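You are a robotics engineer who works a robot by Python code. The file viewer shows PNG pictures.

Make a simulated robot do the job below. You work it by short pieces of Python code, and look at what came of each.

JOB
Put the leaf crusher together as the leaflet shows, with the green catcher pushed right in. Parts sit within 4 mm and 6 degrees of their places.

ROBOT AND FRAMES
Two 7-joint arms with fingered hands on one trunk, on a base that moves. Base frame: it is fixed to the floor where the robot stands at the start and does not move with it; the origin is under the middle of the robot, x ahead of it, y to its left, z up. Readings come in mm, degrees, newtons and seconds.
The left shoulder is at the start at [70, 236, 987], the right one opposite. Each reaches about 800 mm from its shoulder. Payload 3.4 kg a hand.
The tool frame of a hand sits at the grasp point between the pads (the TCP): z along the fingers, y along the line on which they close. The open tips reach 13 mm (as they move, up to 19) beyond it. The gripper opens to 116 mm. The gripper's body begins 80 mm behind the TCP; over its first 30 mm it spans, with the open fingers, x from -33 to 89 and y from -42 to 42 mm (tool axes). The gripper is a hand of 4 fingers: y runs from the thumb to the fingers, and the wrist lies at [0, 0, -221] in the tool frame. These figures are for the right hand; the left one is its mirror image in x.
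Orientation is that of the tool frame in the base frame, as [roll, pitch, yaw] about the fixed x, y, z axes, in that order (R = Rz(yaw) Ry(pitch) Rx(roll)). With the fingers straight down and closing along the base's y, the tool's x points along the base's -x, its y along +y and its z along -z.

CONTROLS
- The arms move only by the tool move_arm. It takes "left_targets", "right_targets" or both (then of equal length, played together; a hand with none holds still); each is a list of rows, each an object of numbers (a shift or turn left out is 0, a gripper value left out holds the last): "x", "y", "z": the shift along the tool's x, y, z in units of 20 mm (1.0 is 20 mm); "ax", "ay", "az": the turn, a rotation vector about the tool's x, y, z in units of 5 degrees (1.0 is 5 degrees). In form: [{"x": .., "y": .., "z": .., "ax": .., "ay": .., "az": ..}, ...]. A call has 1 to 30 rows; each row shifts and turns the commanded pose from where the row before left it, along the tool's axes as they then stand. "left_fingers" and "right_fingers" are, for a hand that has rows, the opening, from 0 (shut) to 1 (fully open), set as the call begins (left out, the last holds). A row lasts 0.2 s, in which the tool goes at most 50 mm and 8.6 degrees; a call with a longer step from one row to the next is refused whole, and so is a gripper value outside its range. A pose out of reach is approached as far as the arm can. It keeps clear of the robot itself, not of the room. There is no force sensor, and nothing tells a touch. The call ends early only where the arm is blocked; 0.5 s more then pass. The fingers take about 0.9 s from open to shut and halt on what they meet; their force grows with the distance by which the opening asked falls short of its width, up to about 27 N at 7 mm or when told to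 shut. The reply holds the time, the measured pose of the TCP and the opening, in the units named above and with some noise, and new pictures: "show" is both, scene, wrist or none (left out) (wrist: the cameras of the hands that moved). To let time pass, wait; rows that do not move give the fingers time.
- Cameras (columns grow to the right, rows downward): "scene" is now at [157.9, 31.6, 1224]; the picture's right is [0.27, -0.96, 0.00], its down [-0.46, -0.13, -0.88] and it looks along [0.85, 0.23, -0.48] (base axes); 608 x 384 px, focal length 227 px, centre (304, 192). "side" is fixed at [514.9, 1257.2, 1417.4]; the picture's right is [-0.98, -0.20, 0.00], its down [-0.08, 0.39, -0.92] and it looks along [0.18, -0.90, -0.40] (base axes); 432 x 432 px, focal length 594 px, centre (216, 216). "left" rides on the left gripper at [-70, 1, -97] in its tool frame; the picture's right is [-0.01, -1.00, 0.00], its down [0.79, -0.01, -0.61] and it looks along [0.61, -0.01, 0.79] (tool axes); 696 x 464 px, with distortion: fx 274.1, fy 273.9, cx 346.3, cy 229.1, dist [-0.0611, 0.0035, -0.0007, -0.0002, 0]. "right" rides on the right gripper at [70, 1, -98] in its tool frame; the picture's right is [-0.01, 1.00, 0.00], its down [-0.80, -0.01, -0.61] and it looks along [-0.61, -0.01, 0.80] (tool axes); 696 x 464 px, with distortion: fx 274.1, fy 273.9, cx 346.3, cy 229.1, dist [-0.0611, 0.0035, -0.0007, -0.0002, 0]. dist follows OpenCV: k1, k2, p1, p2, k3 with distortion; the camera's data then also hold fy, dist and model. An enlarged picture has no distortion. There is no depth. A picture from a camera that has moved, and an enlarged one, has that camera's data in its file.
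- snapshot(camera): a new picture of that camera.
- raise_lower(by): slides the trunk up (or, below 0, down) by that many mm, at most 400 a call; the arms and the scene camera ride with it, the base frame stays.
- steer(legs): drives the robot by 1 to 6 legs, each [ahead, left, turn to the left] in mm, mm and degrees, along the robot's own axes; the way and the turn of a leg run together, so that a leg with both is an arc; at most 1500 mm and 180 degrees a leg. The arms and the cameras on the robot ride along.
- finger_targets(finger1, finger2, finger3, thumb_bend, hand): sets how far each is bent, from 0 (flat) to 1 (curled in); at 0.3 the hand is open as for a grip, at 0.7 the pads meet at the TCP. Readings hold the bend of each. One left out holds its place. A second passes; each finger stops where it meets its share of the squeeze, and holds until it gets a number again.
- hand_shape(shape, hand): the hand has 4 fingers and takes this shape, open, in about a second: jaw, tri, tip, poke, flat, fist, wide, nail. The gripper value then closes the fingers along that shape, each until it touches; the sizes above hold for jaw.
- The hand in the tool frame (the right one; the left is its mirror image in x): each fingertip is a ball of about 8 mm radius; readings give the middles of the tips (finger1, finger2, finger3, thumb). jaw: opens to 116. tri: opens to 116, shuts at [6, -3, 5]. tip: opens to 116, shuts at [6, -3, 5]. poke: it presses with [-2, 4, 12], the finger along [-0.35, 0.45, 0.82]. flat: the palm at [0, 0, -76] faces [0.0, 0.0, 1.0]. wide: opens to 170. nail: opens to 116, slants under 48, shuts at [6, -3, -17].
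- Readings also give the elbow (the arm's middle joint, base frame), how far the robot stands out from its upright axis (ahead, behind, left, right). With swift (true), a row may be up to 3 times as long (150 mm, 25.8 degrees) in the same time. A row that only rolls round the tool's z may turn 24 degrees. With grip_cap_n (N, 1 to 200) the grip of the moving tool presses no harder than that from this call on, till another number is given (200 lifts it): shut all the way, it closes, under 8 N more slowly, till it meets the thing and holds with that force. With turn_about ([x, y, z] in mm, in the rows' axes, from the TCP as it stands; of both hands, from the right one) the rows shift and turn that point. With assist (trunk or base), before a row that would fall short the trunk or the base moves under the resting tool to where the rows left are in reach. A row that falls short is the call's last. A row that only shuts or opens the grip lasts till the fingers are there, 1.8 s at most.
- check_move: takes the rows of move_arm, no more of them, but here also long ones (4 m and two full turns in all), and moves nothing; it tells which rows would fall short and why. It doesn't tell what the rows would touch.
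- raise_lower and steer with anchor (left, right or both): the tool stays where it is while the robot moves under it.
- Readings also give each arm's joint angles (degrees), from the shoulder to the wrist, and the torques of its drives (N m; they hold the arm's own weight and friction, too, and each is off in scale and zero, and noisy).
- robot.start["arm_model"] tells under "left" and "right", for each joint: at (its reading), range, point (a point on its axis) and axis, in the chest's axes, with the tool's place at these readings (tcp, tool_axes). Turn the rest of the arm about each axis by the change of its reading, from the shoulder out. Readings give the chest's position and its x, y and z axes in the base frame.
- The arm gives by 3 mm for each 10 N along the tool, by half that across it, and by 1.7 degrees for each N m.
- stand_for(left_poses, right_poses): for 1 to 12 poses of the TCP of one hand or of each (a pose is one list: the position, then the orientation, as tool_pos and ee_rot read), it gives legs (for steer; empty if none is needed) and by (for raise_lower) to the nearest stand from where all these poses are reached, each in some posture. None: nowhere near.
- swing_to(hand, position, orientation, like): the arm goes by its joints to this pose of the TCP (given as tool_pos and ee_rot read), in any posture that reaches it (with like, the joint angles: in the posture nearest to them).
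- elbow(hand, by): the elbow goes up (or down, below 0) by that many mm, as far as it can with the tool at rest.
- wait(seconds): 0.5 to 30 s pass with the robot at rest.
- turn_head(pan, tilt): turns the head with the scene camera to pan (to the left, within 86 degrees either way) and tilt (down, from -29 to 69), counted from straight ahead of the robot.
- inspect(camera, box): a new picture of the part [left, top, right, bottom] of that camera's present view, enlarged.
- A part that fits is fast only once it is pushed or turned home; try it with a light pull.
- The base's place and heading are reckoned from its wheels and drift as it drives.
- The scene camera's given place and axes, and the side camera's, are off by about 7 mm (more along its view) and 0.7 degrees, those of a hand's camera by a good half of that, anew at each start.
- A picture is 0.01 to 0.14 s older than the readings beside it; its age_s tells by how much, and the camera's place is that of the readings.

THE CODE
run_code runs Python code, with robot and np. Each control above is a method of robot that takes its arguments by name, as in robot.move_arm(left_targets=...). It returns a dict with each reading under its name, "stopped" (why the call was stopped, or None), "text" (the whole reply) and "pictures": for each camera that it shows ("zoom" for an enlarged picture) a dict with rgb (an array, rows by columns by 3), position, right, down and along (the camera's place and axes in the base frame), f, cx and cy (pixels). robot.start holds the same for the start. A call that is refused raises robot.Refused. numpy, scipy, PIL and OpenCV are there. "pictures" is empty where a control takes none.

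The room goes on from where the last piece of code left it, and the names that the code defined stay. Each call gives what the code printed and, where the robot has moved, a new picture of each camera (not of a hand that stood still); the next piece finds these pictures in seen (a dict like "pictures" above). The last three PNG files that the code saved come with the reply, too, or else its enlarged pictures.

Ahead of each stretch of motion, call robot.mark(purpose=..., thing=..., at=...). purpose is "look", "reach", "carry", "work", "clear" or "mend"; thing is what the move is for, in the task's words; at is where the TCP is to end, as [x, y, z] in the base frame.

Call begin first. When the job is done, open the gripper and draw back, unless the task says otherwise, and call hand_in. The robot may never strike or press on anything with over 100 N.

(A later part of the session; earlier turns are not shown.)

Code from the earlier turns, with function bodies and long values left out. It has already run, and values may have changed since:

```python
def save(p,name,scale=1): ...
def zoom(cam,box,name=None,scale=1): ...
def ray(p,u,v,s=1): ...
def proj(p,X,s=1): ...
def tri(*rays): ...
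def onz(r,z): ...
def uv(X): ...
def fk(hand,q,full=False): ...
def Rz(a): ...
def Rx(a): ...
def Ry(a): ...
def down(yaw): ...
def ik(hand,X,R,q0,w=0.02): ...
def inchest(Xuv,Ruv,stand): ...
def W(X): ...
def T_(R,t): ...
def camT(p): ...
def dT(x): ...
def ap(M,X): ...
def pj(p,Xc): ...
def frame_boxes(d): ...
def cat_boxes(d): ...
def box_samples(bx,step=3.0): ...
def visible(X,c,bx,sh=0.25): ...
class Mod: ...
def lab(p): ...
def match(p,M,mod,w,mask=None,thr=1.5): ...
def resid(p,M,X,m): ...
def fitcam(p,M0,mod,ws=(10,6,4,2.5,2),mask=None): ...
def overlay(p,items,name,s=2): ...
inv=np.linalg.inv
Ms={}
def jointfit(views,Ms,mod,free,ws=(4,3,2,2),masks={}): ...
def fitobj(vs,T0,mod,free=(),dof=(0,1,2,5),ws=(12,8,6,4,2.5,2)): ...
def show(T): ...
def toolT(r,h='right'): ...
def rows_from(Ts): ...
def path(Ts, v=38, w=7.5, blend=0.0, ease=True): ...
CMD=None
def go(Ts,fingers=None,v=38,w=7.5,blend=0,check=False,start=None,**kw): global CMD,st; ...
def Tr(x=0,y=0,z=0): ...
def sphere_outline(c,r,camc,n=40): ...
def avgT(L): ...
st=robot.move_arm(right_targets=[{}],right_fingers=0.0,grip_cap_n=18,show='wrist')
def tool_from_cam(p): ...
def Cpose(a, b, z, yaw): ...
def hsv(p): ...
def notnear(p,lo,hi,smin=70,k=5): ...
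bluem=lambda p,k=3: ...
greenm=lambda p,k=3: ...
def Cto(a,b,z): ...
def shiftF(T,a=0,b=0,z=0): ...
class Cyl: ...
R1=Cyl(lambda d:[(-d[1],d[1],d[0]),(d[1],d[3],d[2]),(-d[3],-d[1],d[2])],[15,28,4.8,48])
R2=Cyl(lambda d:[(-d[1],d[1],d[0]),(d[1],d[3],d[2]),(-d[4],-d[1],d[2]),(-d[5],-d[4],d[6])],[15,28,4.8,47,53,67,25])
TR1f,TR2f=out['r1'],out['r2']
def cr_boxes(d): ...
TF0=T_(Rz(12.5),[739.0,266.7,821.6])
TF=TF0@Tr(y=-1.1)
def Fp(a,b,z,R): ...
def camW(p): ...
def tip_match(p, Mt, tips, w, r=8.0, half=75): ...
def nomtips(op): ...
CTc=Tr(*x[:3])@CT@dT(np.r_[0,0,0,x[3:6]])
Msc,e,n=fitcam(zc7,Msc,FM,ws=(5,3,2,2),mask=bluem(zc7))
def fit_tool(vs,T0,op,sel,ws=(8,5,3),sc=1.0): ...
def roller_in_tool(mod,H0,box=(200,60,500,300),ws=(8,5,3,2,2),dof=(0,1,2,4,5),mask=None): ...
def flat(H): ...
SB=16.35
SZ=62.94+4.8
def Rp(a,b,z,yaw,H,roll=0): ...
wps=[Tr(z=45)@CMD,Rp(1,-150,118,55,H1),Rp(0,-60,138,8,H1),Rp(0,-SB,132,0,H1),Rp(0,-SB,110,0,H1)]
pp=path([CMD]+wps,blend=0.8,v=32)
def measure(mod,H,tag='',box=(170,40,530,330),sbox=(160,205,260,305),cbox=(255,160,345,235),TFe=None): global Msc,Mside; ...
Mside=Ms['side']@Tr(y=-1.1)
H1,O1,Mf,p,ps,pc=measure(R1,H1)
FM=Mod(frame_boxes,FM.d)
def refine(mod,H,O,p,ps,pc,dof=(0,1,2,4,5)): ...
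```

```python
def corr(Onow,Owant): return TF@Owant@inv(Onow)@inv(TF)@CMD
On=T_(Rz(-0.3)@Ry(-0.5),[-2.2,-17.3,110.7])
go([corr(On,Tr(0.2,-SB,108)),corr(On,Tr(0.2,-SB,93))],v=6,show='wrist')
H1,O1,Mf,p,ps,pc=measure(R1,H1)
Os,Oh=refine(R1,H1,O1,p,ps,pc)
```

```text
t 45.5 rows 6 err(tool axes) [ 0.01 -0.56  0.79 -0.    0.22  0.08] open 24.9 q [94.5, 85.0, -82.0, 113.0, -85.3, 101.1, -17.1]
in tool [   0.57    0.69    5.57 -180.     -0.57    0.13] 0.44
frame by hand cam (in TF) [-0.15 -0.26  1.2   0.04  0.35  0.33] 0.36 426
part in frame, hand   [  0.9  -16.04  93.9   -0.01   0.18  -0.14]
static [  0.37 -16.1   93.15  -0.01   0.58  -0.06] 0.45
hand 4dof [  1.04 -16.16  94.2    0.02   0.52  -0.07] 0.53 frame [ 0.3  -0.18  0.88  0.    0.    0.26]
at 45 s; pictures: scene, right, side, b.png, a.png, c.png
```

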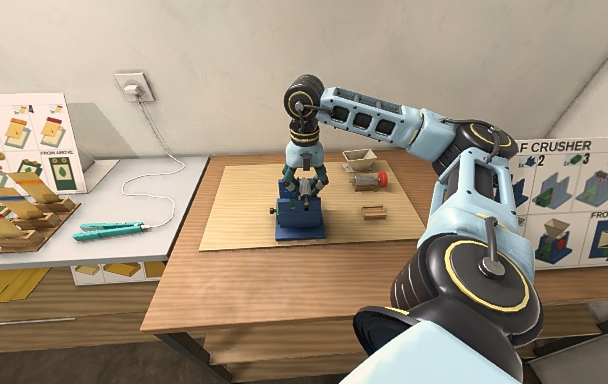

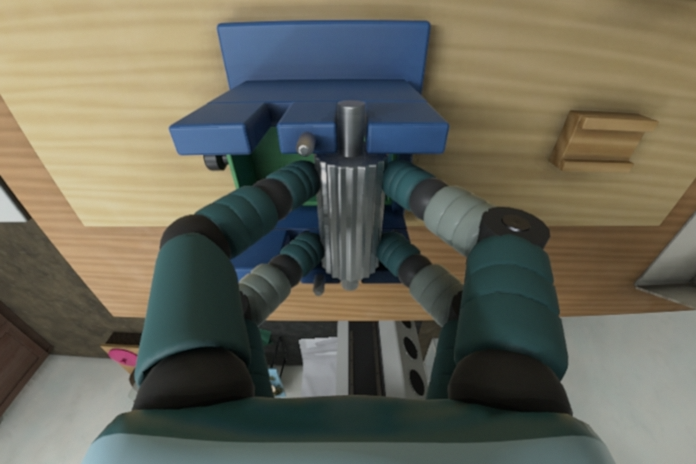

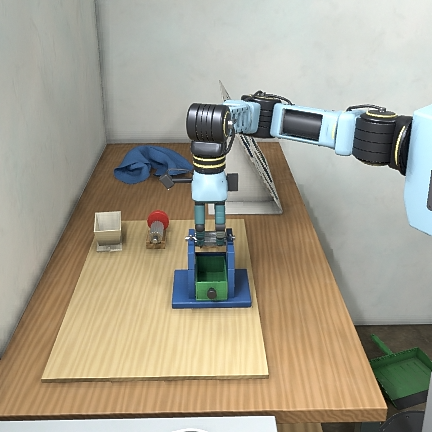

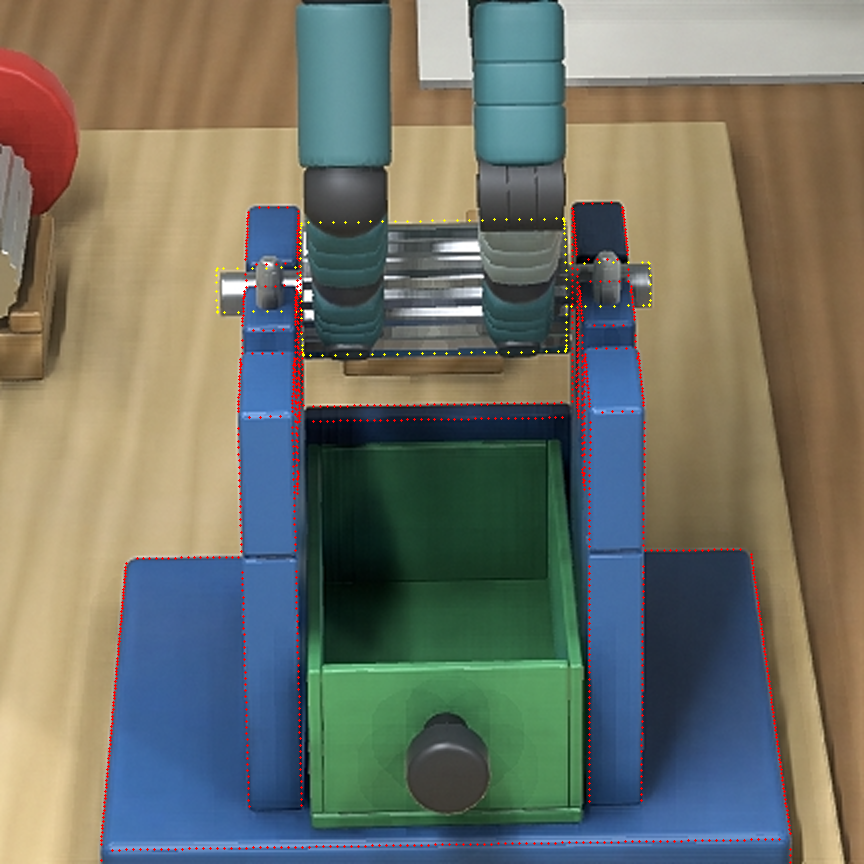

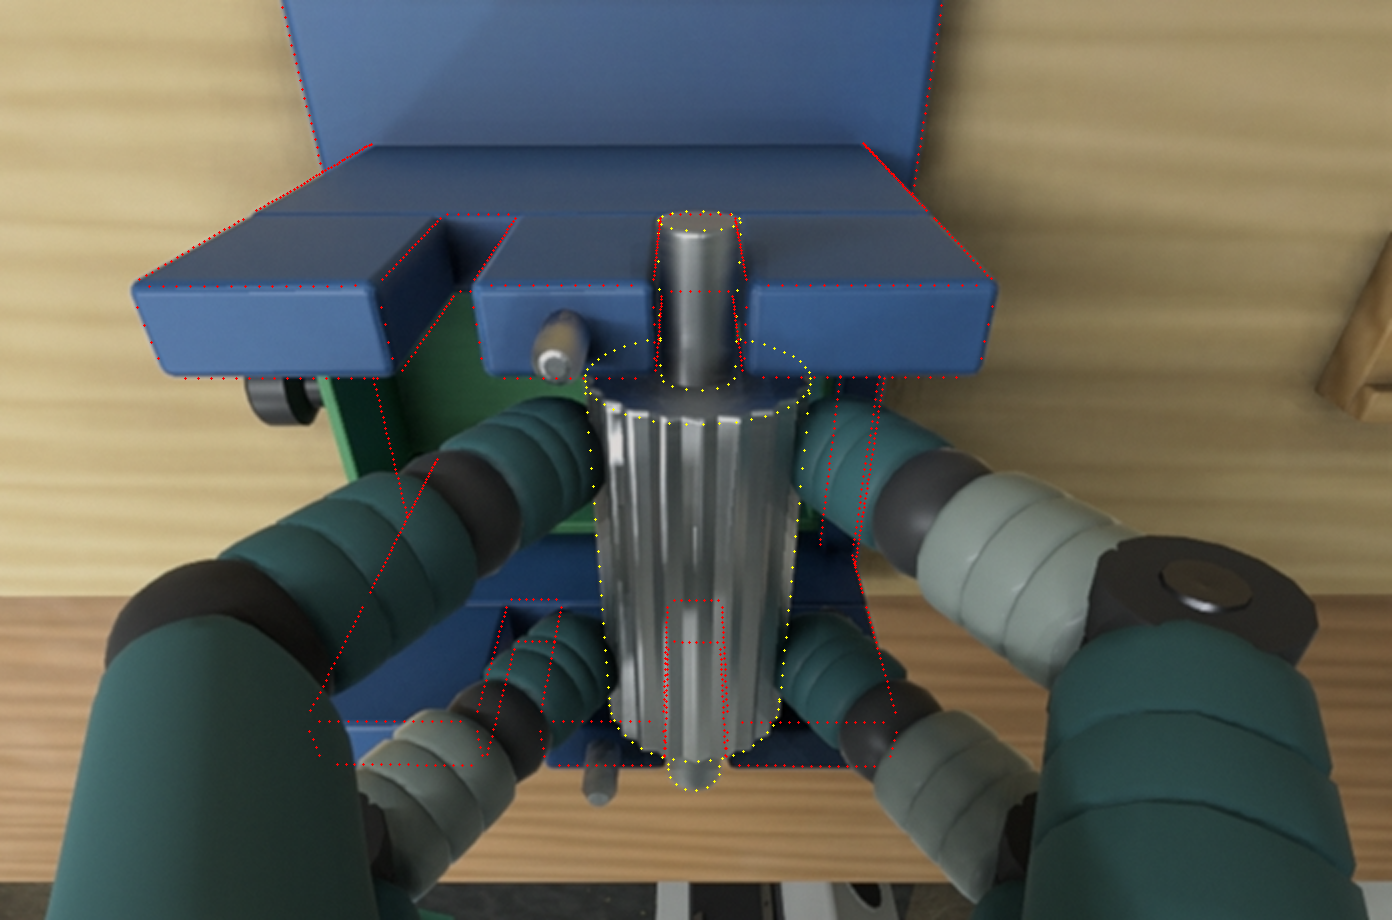

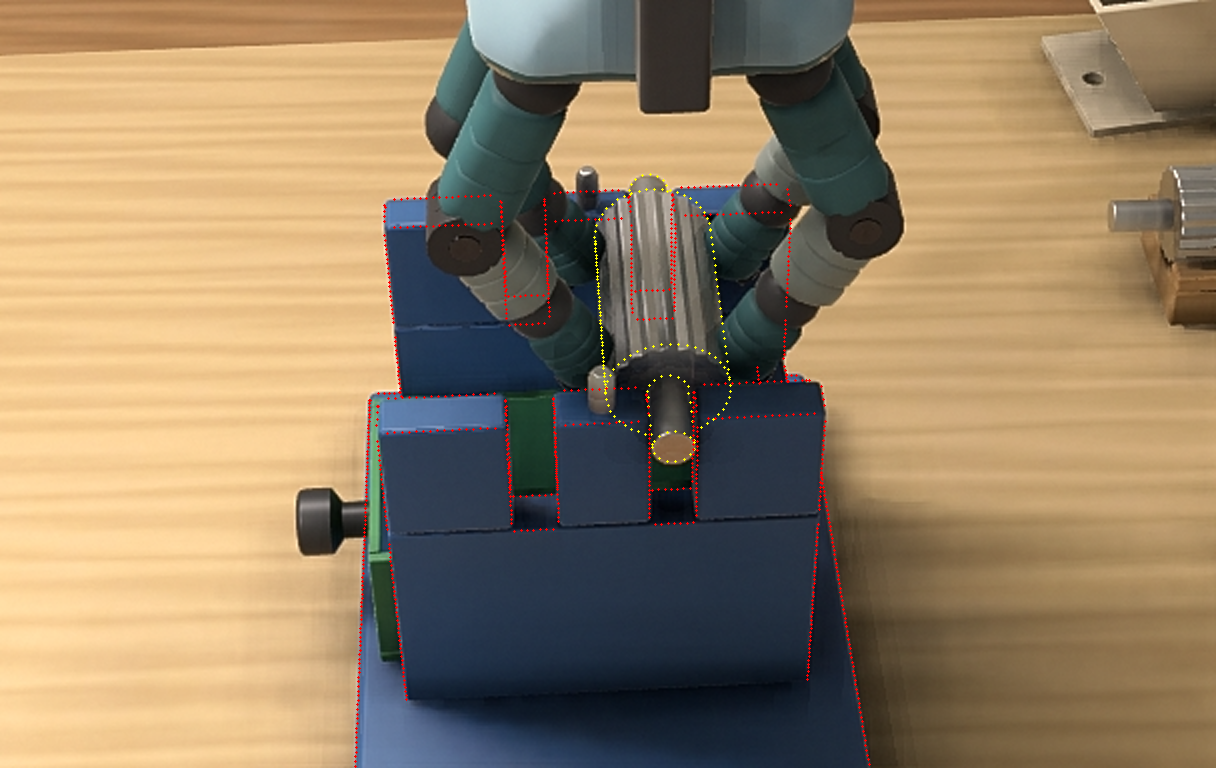

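```python
go([shiftF(CMD,-0.2,-0.2,-26.5)],v=7,show='wrist')
H1,O1,Mf,p,ps,pc=measure(R1,H1)
Os,Oh=refine(R1,H1,O1,p,ps,pc)
```

```text
t 47.0 rows 6 err(tool axes) [-0.5   0.1  -0.71  0.1   0.32  0.28] open 24.9 q [91.7, 86.0, -83.6, 114.1, -87.2, 97.0, -17.2]
in tool [   0.73    0.59    5.48 -180.      0.15    0.07] 0.33
frame by hand cam (in TF) [-1.2   2.    0.35  0.14  0.53  0.42] 0.37 450
part in frame, hand   [  0.46 -15.87  69.15   0.    -0.73  -0.02]
static [  0.07 -15.95  68.25   0.    -0.1    0.12] 0.37
hand 4dof [  0.53 -15.96  70.07   0.14  -0.2   -0.16] 0.46 frame [-0.66  1.93 -0.61  0.    0.    0.55]
at 47 s; pictures: scene, right, side, b.png, a.png, c.png
```

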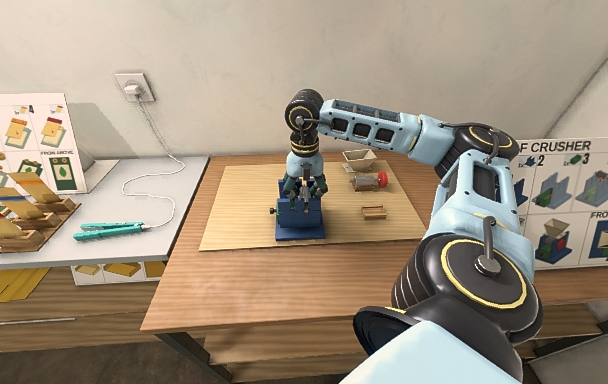

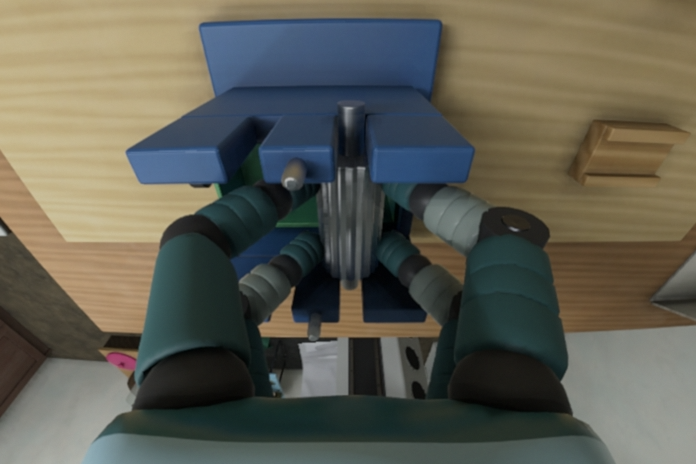

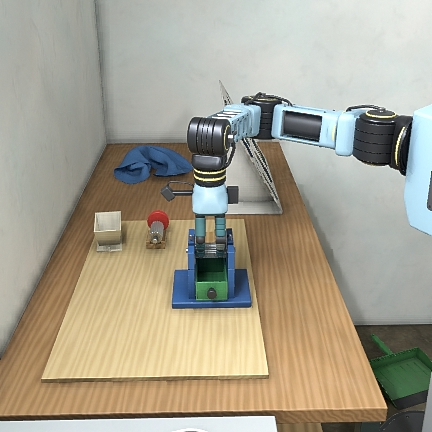

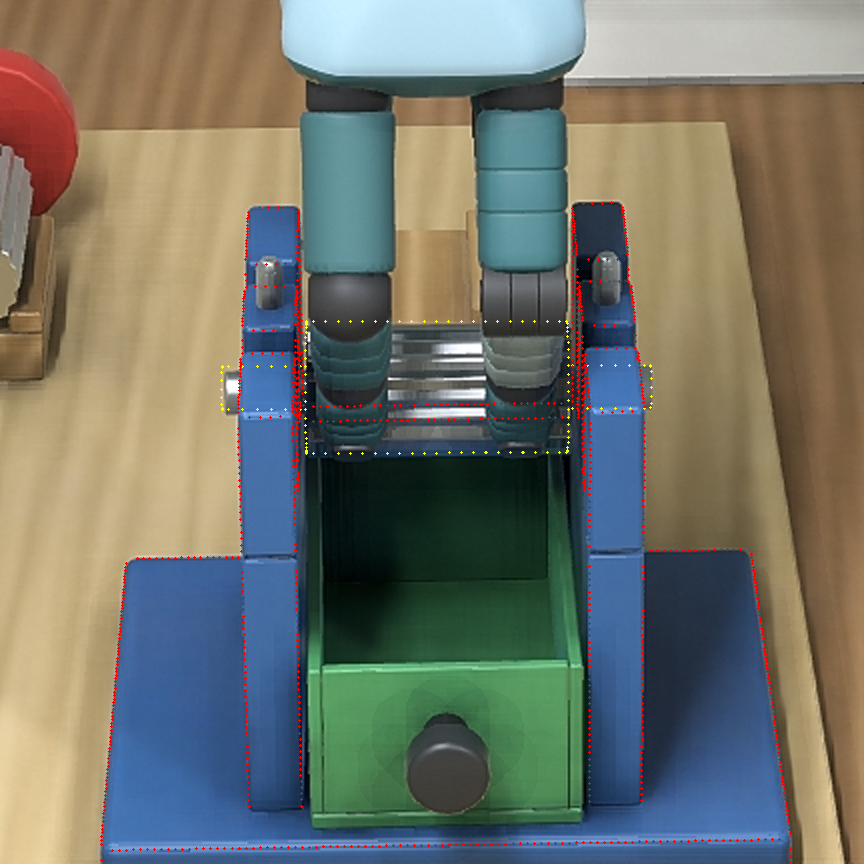

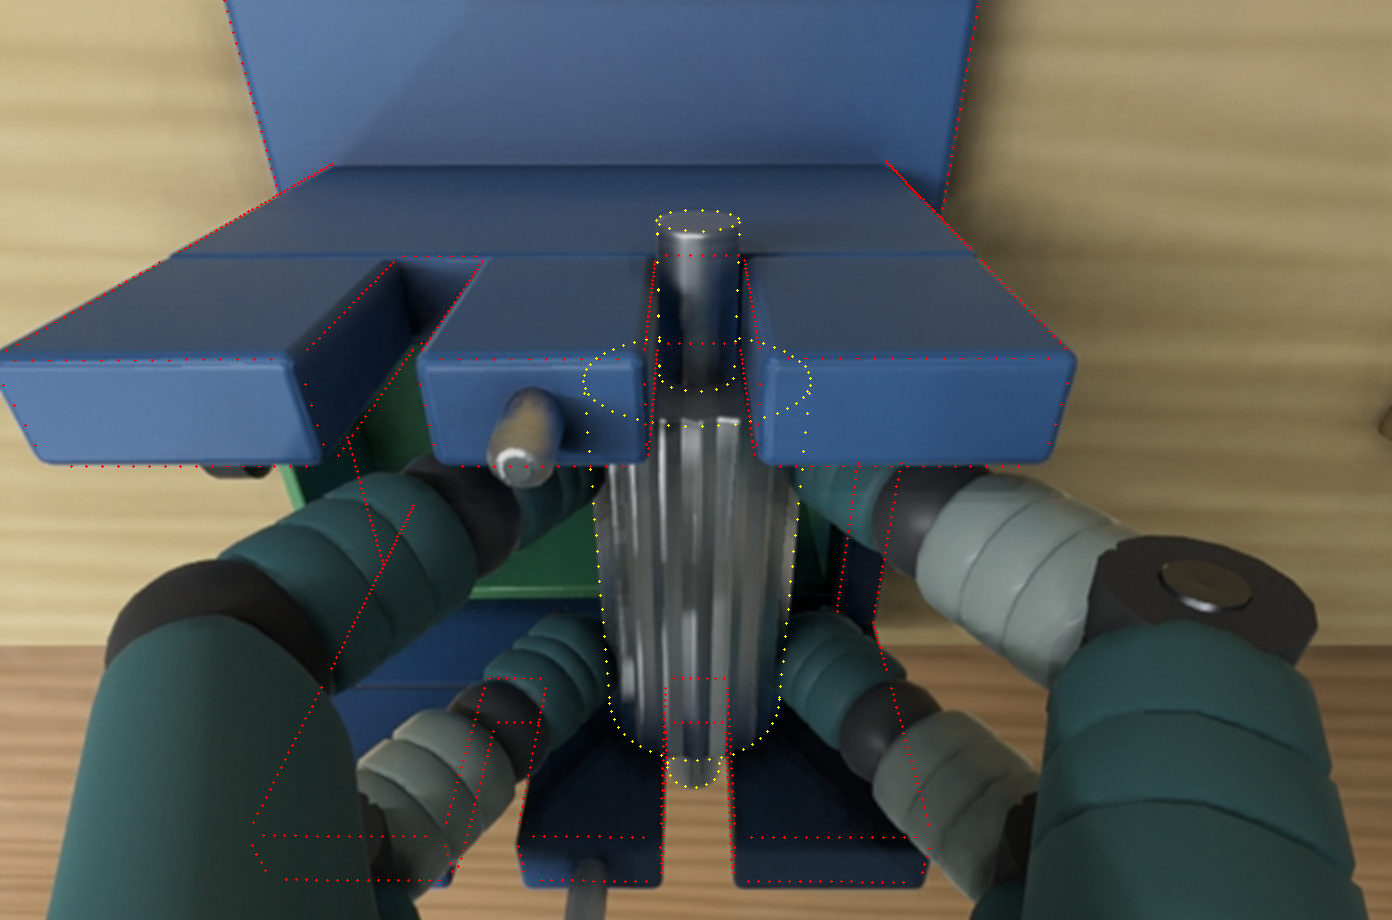

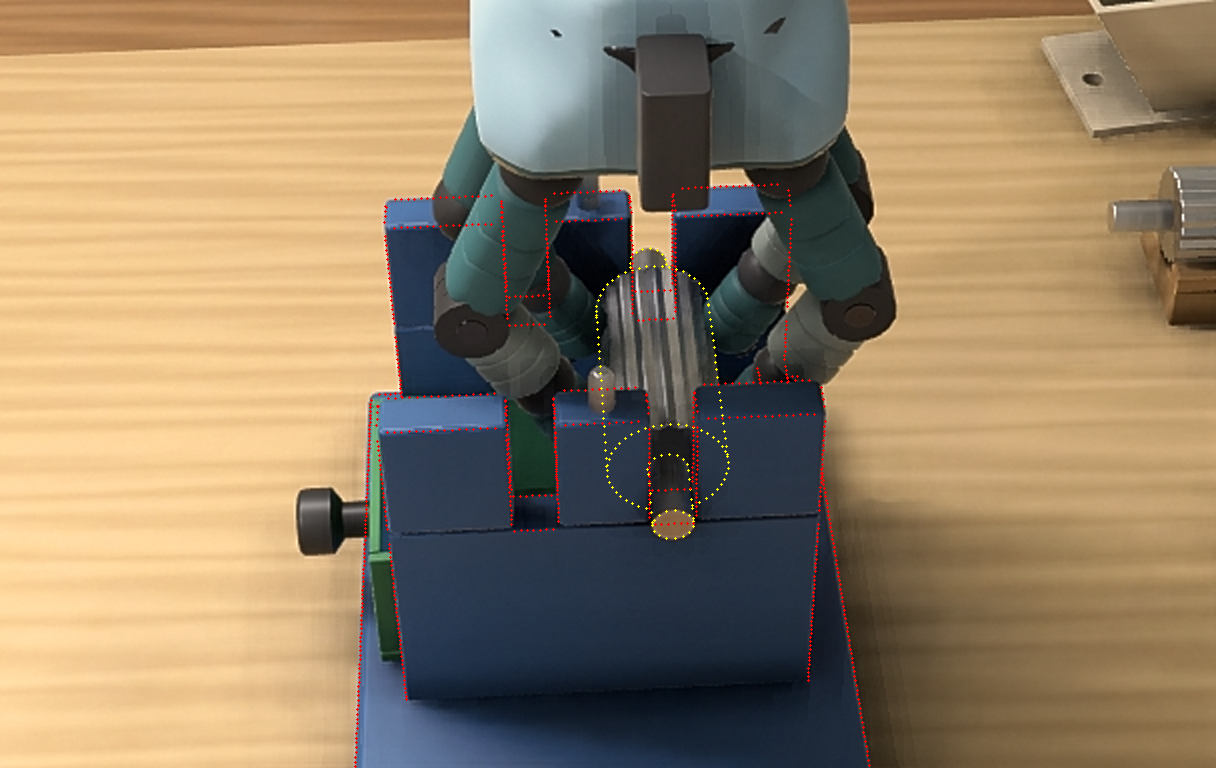

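```python
Tpre=TF0@T_(down(90.3),[122.8,-212.8,24.3+40])
c=inv(TF)@CMD
wps=[shiftF(CMD,0,0,62),Fp(25,-60,145,down(20)),Fp(105,-180,115,down(80)),Tpre@Tr(z=-20),Tpre]
for T in path([CMD]+wps,blend=0.7,v=34): print(show(inv(TF)@T).round())
go(wps,blend=0.7,v=34,check=True)
```

```text
[   1.  -15.   76. -180.    0.    1.]
[   1.  -15.   87. -180.    0.    1.]
[   1.  -15.  111. -180.    0.    1.]
[   4.  -19.  135. -180.    0.    3.]
[  12.  -34.  141. -180.    0.    9.]
[  20.  -51.  143. -180.    0.   16.]
[  29.  -66.  143. -180.    0.   23.]
[ 39. -80. 140. 180.   0.  30.]
[ 48. -94. 136. 180.   0.  37.]
[  57. -109.  133.  180.    0.   44.]
[  67. -123.  129.  180.    0.   51.]
[  76. -137.  126.  180.    0.   58.]
[  86. -151.  122.  180.    0.   65.]
[  95. -165.  119.  180.    0.   72.]
[ 105. -180.  112.  180.    0.   80.]
[ 116. -200.   95.  180.    0.   86.]
[ 122. -210.   75. -180.    0.   90.]
[ 123. -212.   64.  180.    0.   90.]
17 every row is in reach
right fingertips at the last pose, as now bent (base frame): [[920.0, 109.0, 882.0], [928.0, 72.0, 882.0], [890.0, 63.0, 881.0], [882.0, 100.0, 882.0]]
at 47 s; pictures: scene, side
```

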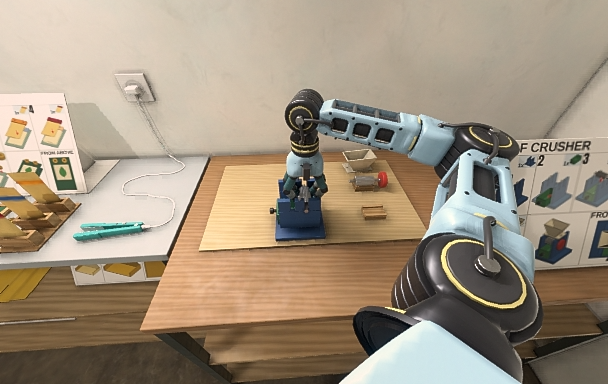

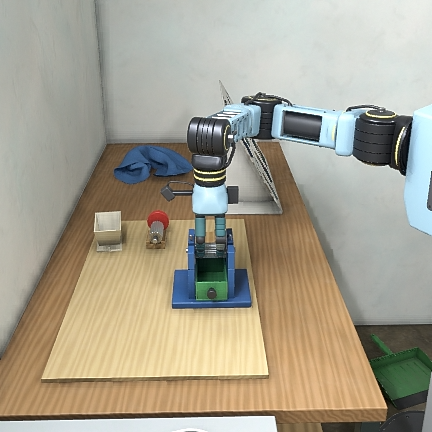

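```python
robot.mark(purpose='clear',thing='plain roller',at=wps[0][:3,3].round().tolist())
go([CMD],fingers=0.40)
robot.mark(purpose='reach',thing='roller with the red wheel',at=(Tpre@Tr(z=40))[:3,3].round().tolist())
go(wps,blend=0.7,v=34,show='wrist')
print('elbow',uv(st['right_elbow']))
zq4=zoom('right',[200,50,500,300])
H0=inv(tool_from_cam(zq4))@TF0@Tr(2.3,-3,2.5)@TR2f
H2,e=fitobj([(zq4,inv(CTc),None)],H0,R2,dof=(0,1,2,5),ws=(14,10,6,4,2.5,2)); print(show(H0),show(H2),e)
overlay(zq4,[(inv(CTc)@H2,R2,(255,0,0))],'a.png')
zh1=zoom('right',[420,40,696,300],'b.png',2)
zc9=zoom('scene',[255,160,345,245],'c.png',2)
```

```text
t 48.3 rows 1 err(tool axes) [ 0.29 -0.64  1.29 -0.    0.22  0.28] open 47.1 q [91.5, 86.0, -83.7, 114.0, -87.3, 96.8, -17.3]
t 52.2 rows 17 err(tool axes) [-0.61  1.25  0.   -0.2   0.3  -0.  ] open 47.1 q [85.9, 98.4, -79.9, 83.4, -90.2, 95.3, -150.1]
elbow [ 614.42 -245.84 1079.4 ]
[  -0.49   -1.05   45.92 -179.81   -0.25    0.32] [   2.39   -0.53   44.12 -179.81   -0.25   -0.29] 0.25658431645700724
at 52 s; pictures: scene, right, side, a.png, b.png, c.png
```

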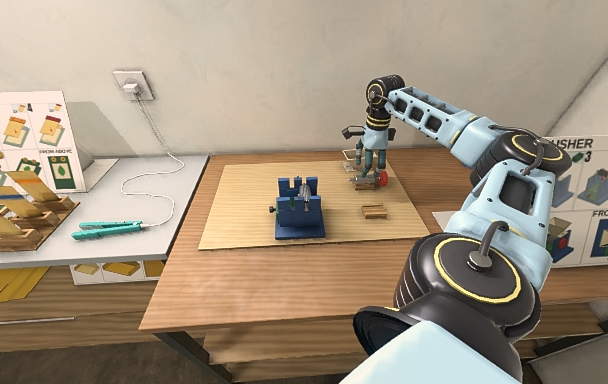

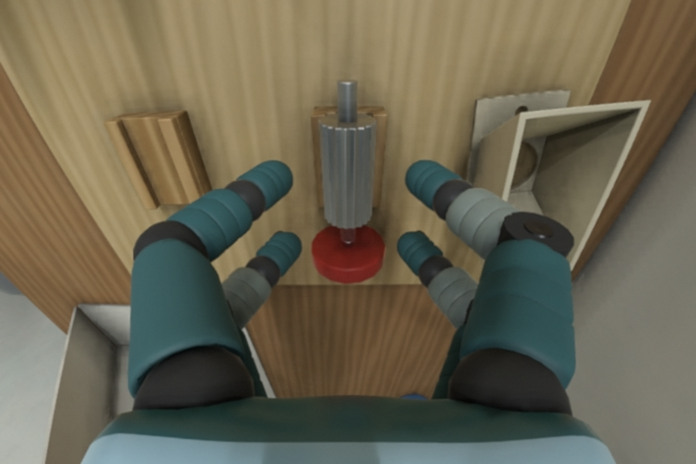

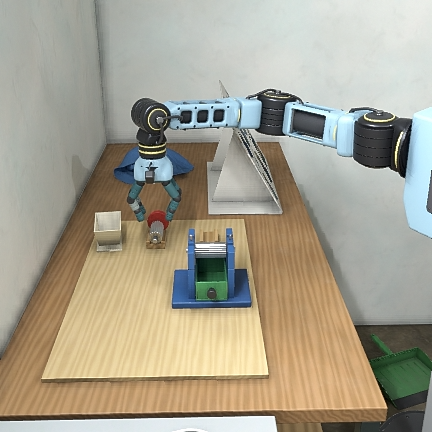

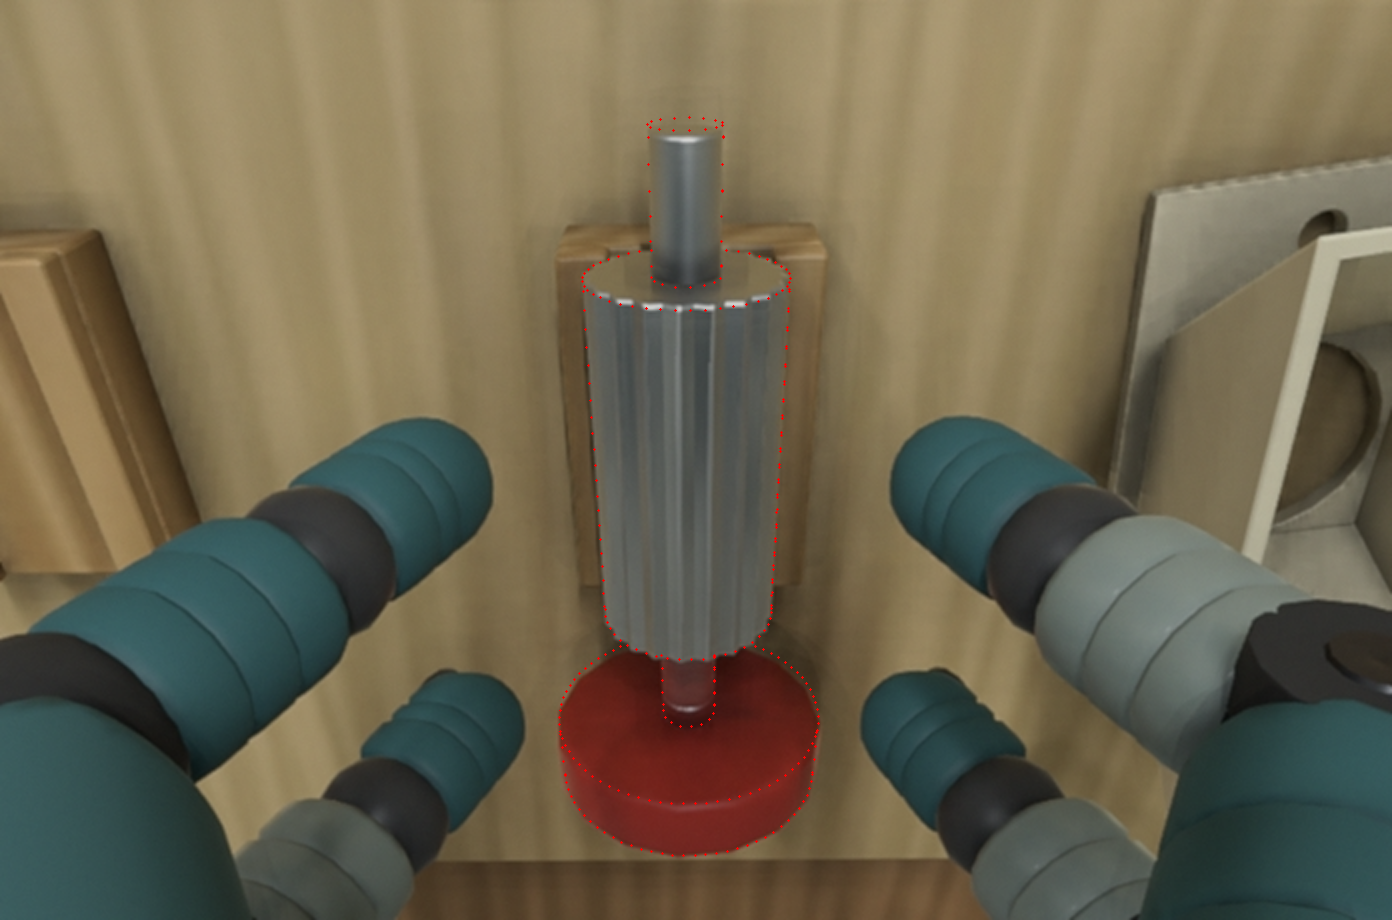

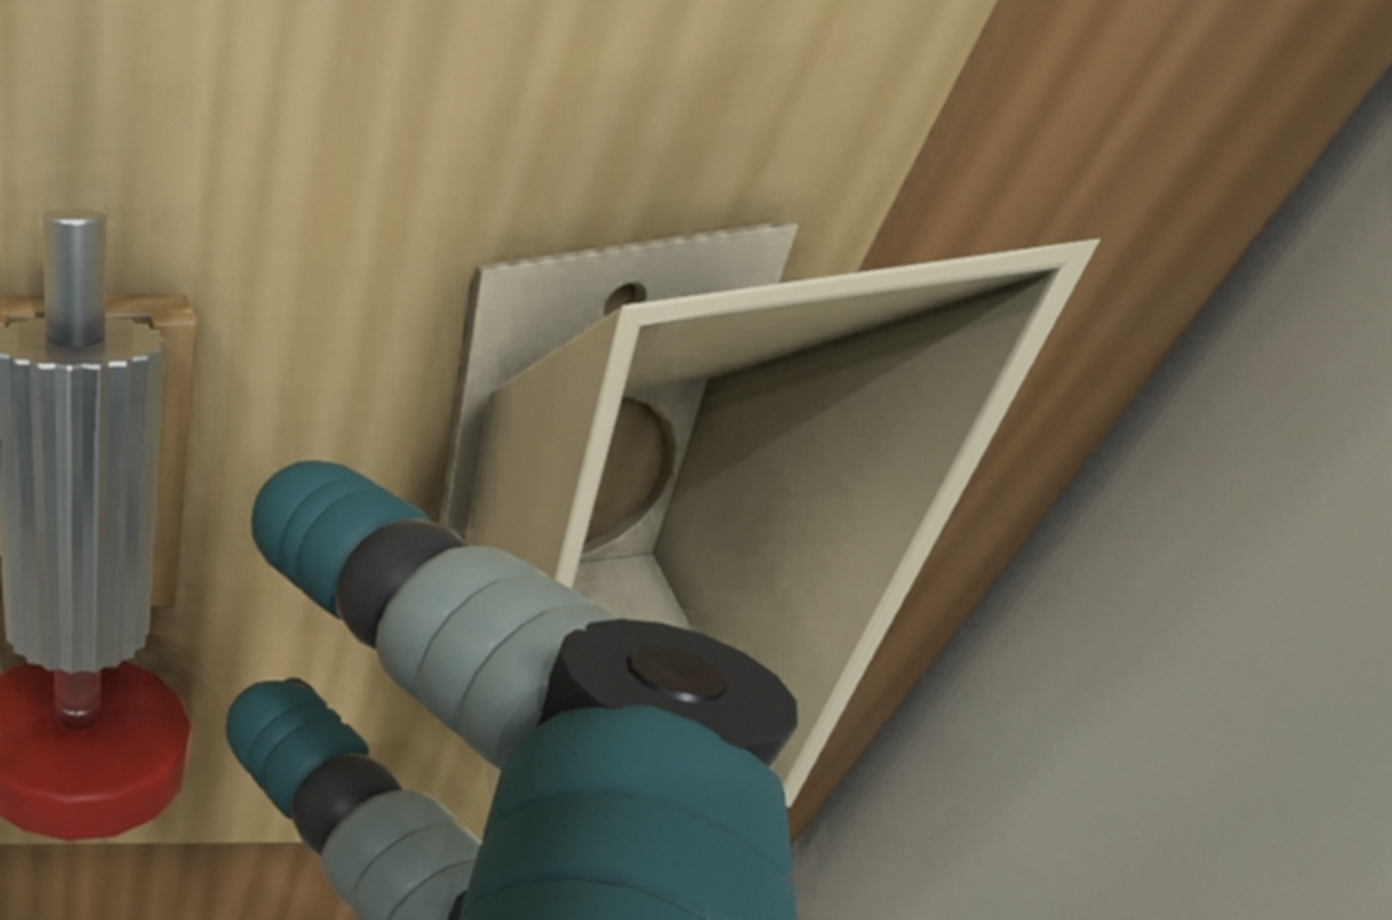

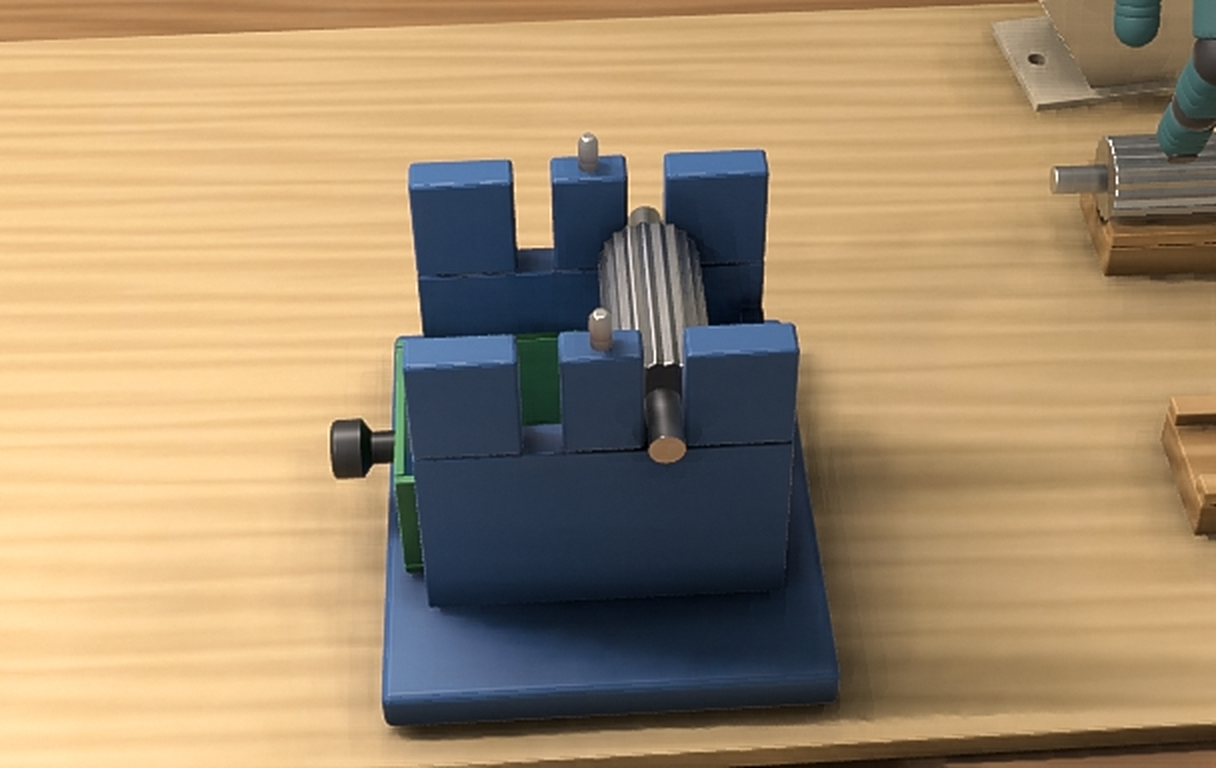

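```python
go([CMD@T_(Rz(-0.3),[2.0,-0.4,38.8])],v=14,show='wrist')
zq5,H2,e=roller_in_tool(R2,Tr(-2,0.4,-38.8)@H2,box=(200,60,500,330)); print(show(H2),e)
overlay(zq5,[(inv(CTc)@H2,R2,(255,0,0))],'a.png')
zs9=zoom('side',[127,200,187,260],'b.png',2)
```

```text
t 53.7 rows 5 err(tool axes) [ 0.29  0.15  1.    0.1   0.2  -0.1 ] open 47.1 q [82.2, 98.6, -83.5, 84.1, -88.9, 88.3, -150.1]
[   0.3     0.43    6.71 -179.82   -2.16    0.19] 0.399019924163047
at 54 s; pictures: scene, right, side, a.png, b.png
```

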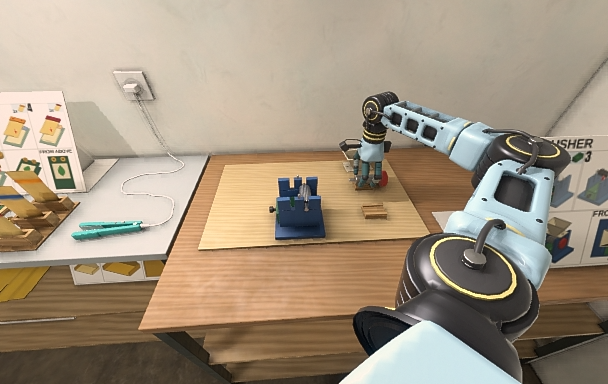

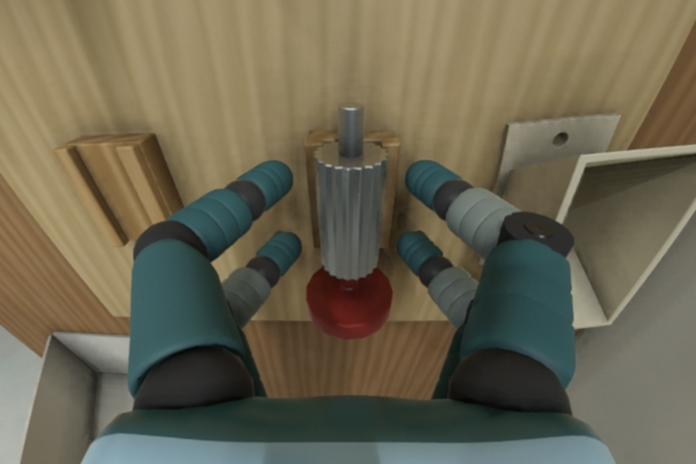

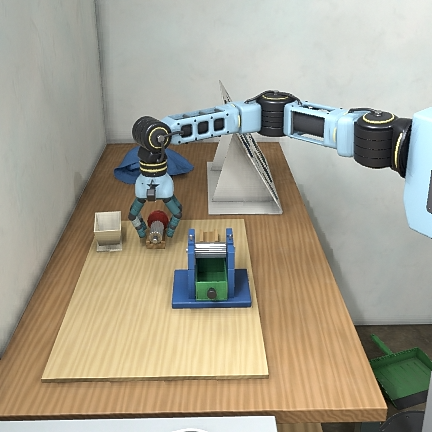

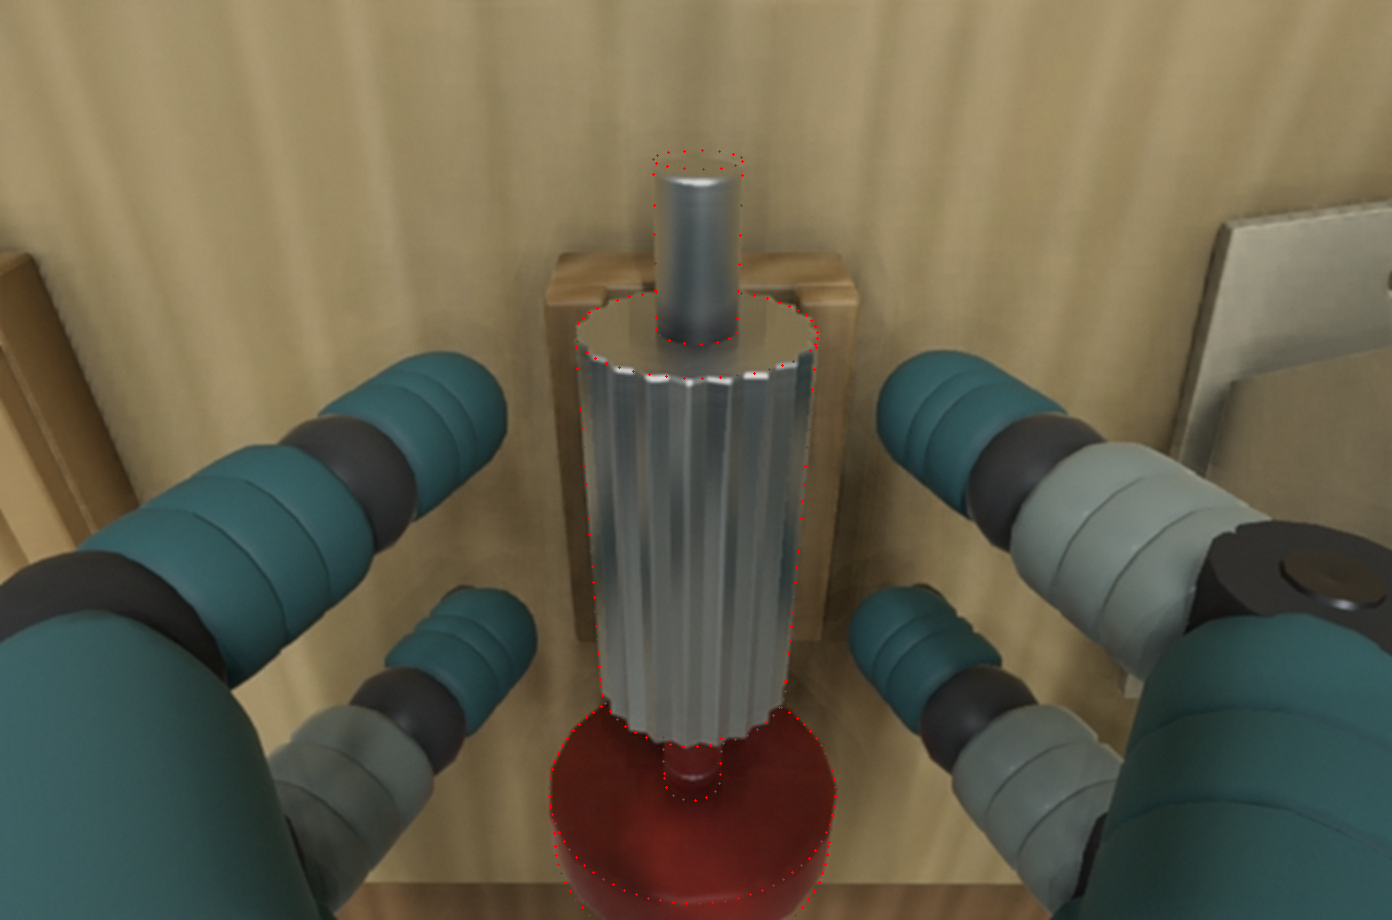

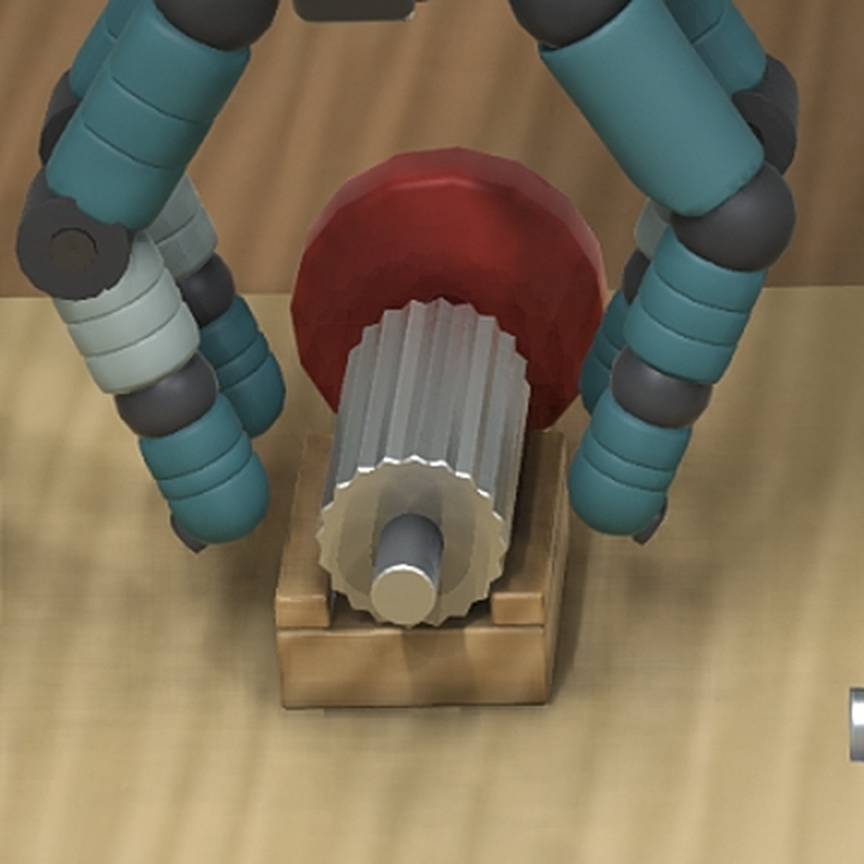

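```python
R2.d[:4]=R1.d
H2b=T_(Rx(180)@Rz(-0.2),H2[:3,3]); H2b=T_(H2b[:3,:3]@Ry(0.3),H2b[:3,3])
zq5b=zoom('right',[200,60,500,360])
H2b,e=fitobj([(zq5b,inv(CTc),None)],H2b,R2,dof=(0,1,2,5),free=(4,5,6),ws=(6,4,3,2,2)); print(show(H2b),R2.d,e)
dz=float(np.clip(H2b[2,3]-5.4,0,1.2))
go([CMD@Tr(0,0.2,dz)],fingers=0.0,grip_cap_n=24,show='wrist')
print(st['right_fingertips'])
zq6,H2,e=roller_in_tool(R2,Tr(z=-dz)@H2b,box=(200,60,500,360),ws=(5,3,2,2)); print(show(H2),e)
overlay(zq6,[(inv(CTc)@H2,R2,(255,0,0))],'a.png')
H2=flat(H2)
TH=42
wps=[Tr(z=45)@CMD,Rp(85,-150,110,62,H2,-5),Rp(25,-50,150,18,H2,-25),Rp(0,SB,146,0,H2,-TH),Rp(0,SB,120,0,H2,-TH)]
for T in path([CMD]+wps,blend=0.8,v=32): print(ap(inv(TF)@T@H2,[[48,0,0],[-59,0,0]]).round().tolist(), ap(inv(TF)@T,[0,0,-221]).round())
go(wps+[Rp(0,SB,70,0,H2,-TH)],blend=0.8,v=32,check=True)
```

```text
[  -0.16    0.39    7.12 -180.     -0.3     0.13] [14.65 28.99  4.8  47.77 54.56 65.38 25.18] 0.3458441377164635
t 54.5 rows 1 err(tool axes) [ 1.45  1.56 -0.4   0.    0.2  -0.1 ] open 31.4 q [82.2, 98.4, -83.6, 83.9, -88.9, 88.1, -150.1]
[[18.8, 23.2, 5.1], [-19.9, 24.2, 5.6], [-18.9, -25.2, 3.7], [18.4, -22.7, 3.6]]
[ -0.98  -0.12   6.47 180.    -0.37   0.35] 0.42955531631381294
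[[122.0, -163.0, 18.0], [123.0, -270.0, 18.0]] [ 123. -210.  245.]
[[122.0, -163.0, 28.0], [123.0, -270.0, 29.0]] [ 123. -210.  256.]
[[122.0, -162.0, 50.0], [121.0, -269.0, 51.0]] [ 122. -208.  278.]
[[120.0, -153.0, 70.0], [112.0, -259.0, 71.0]] [ 113. -199.  298.]
[[116.0, -138.0, 82.0], [95.0, -243.0, 83.0]] [  99. -182.  310.]
[[113.0, -124.0, 94.0], [78.0, -226.0, 95.0]] [  85. -164.  322.]
[[109.0, -111.0, 106.0], [62.0, -207.0, 106.0]] [  71. -146.  333.]
[[105.0, -99.0, 114.0], [47.0, -189.0, 115.0]] [  56. -122.  340.]
[[100.0, -87.0, 119.0], [32.0, -170.0, 122.0]] [ 42. -95. 344.]
[[95.0, -76.0, 125.0], [18.0, -150.0, 128.0]] [ 30. -67. 348.]
[[90.0, -65.0, 131.0], [5.0, -130.0, 134.0]] [ 18. -39. 351.]
[[84.0, -54.0, 137.0], [-8.0, -109.0, 140.0]] [  9. -11. 353.]
[[77.0, -44.0, 144.0], [-21.0, -88.0, 145.0]] [  1.  16. 355.]
[[70.0, -33.0, 148.0], [-32.0, -65.0, 149.0]] [ -5.  47. 353.]
[[64.0, -18.0, 148.0], [-41.0, -41.0, 149.0]] [ -6.  85. 345.]
[[57.0, -3.0, 147.0], [-49.0, -16.0, 148.0]] [ -5. 123. 333.]
[[51.0, 11.0, 143.0], [-56.0, 7.0, 144.0]] [ -2. 155. 317.]
[[48.0, 16.0, 130.0], [-59.0, 15.0, 130.0]] [ -1. 167. 299.]
[[48.0, 16.0, 120.0], [-59.0, 16.0, 120.0]] [ -1. 168. 289.]
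20 every row is in reach
right fingertips at the last pose, as now bent (base frame): [[758.0, 272.0, 908.0], [721.0, 263.0, 907.0], [714.0, 297.0, 877.0], [751.0, 304.0, 879.0]]
at 55 s; pictures: scene, right, side, a.png
```

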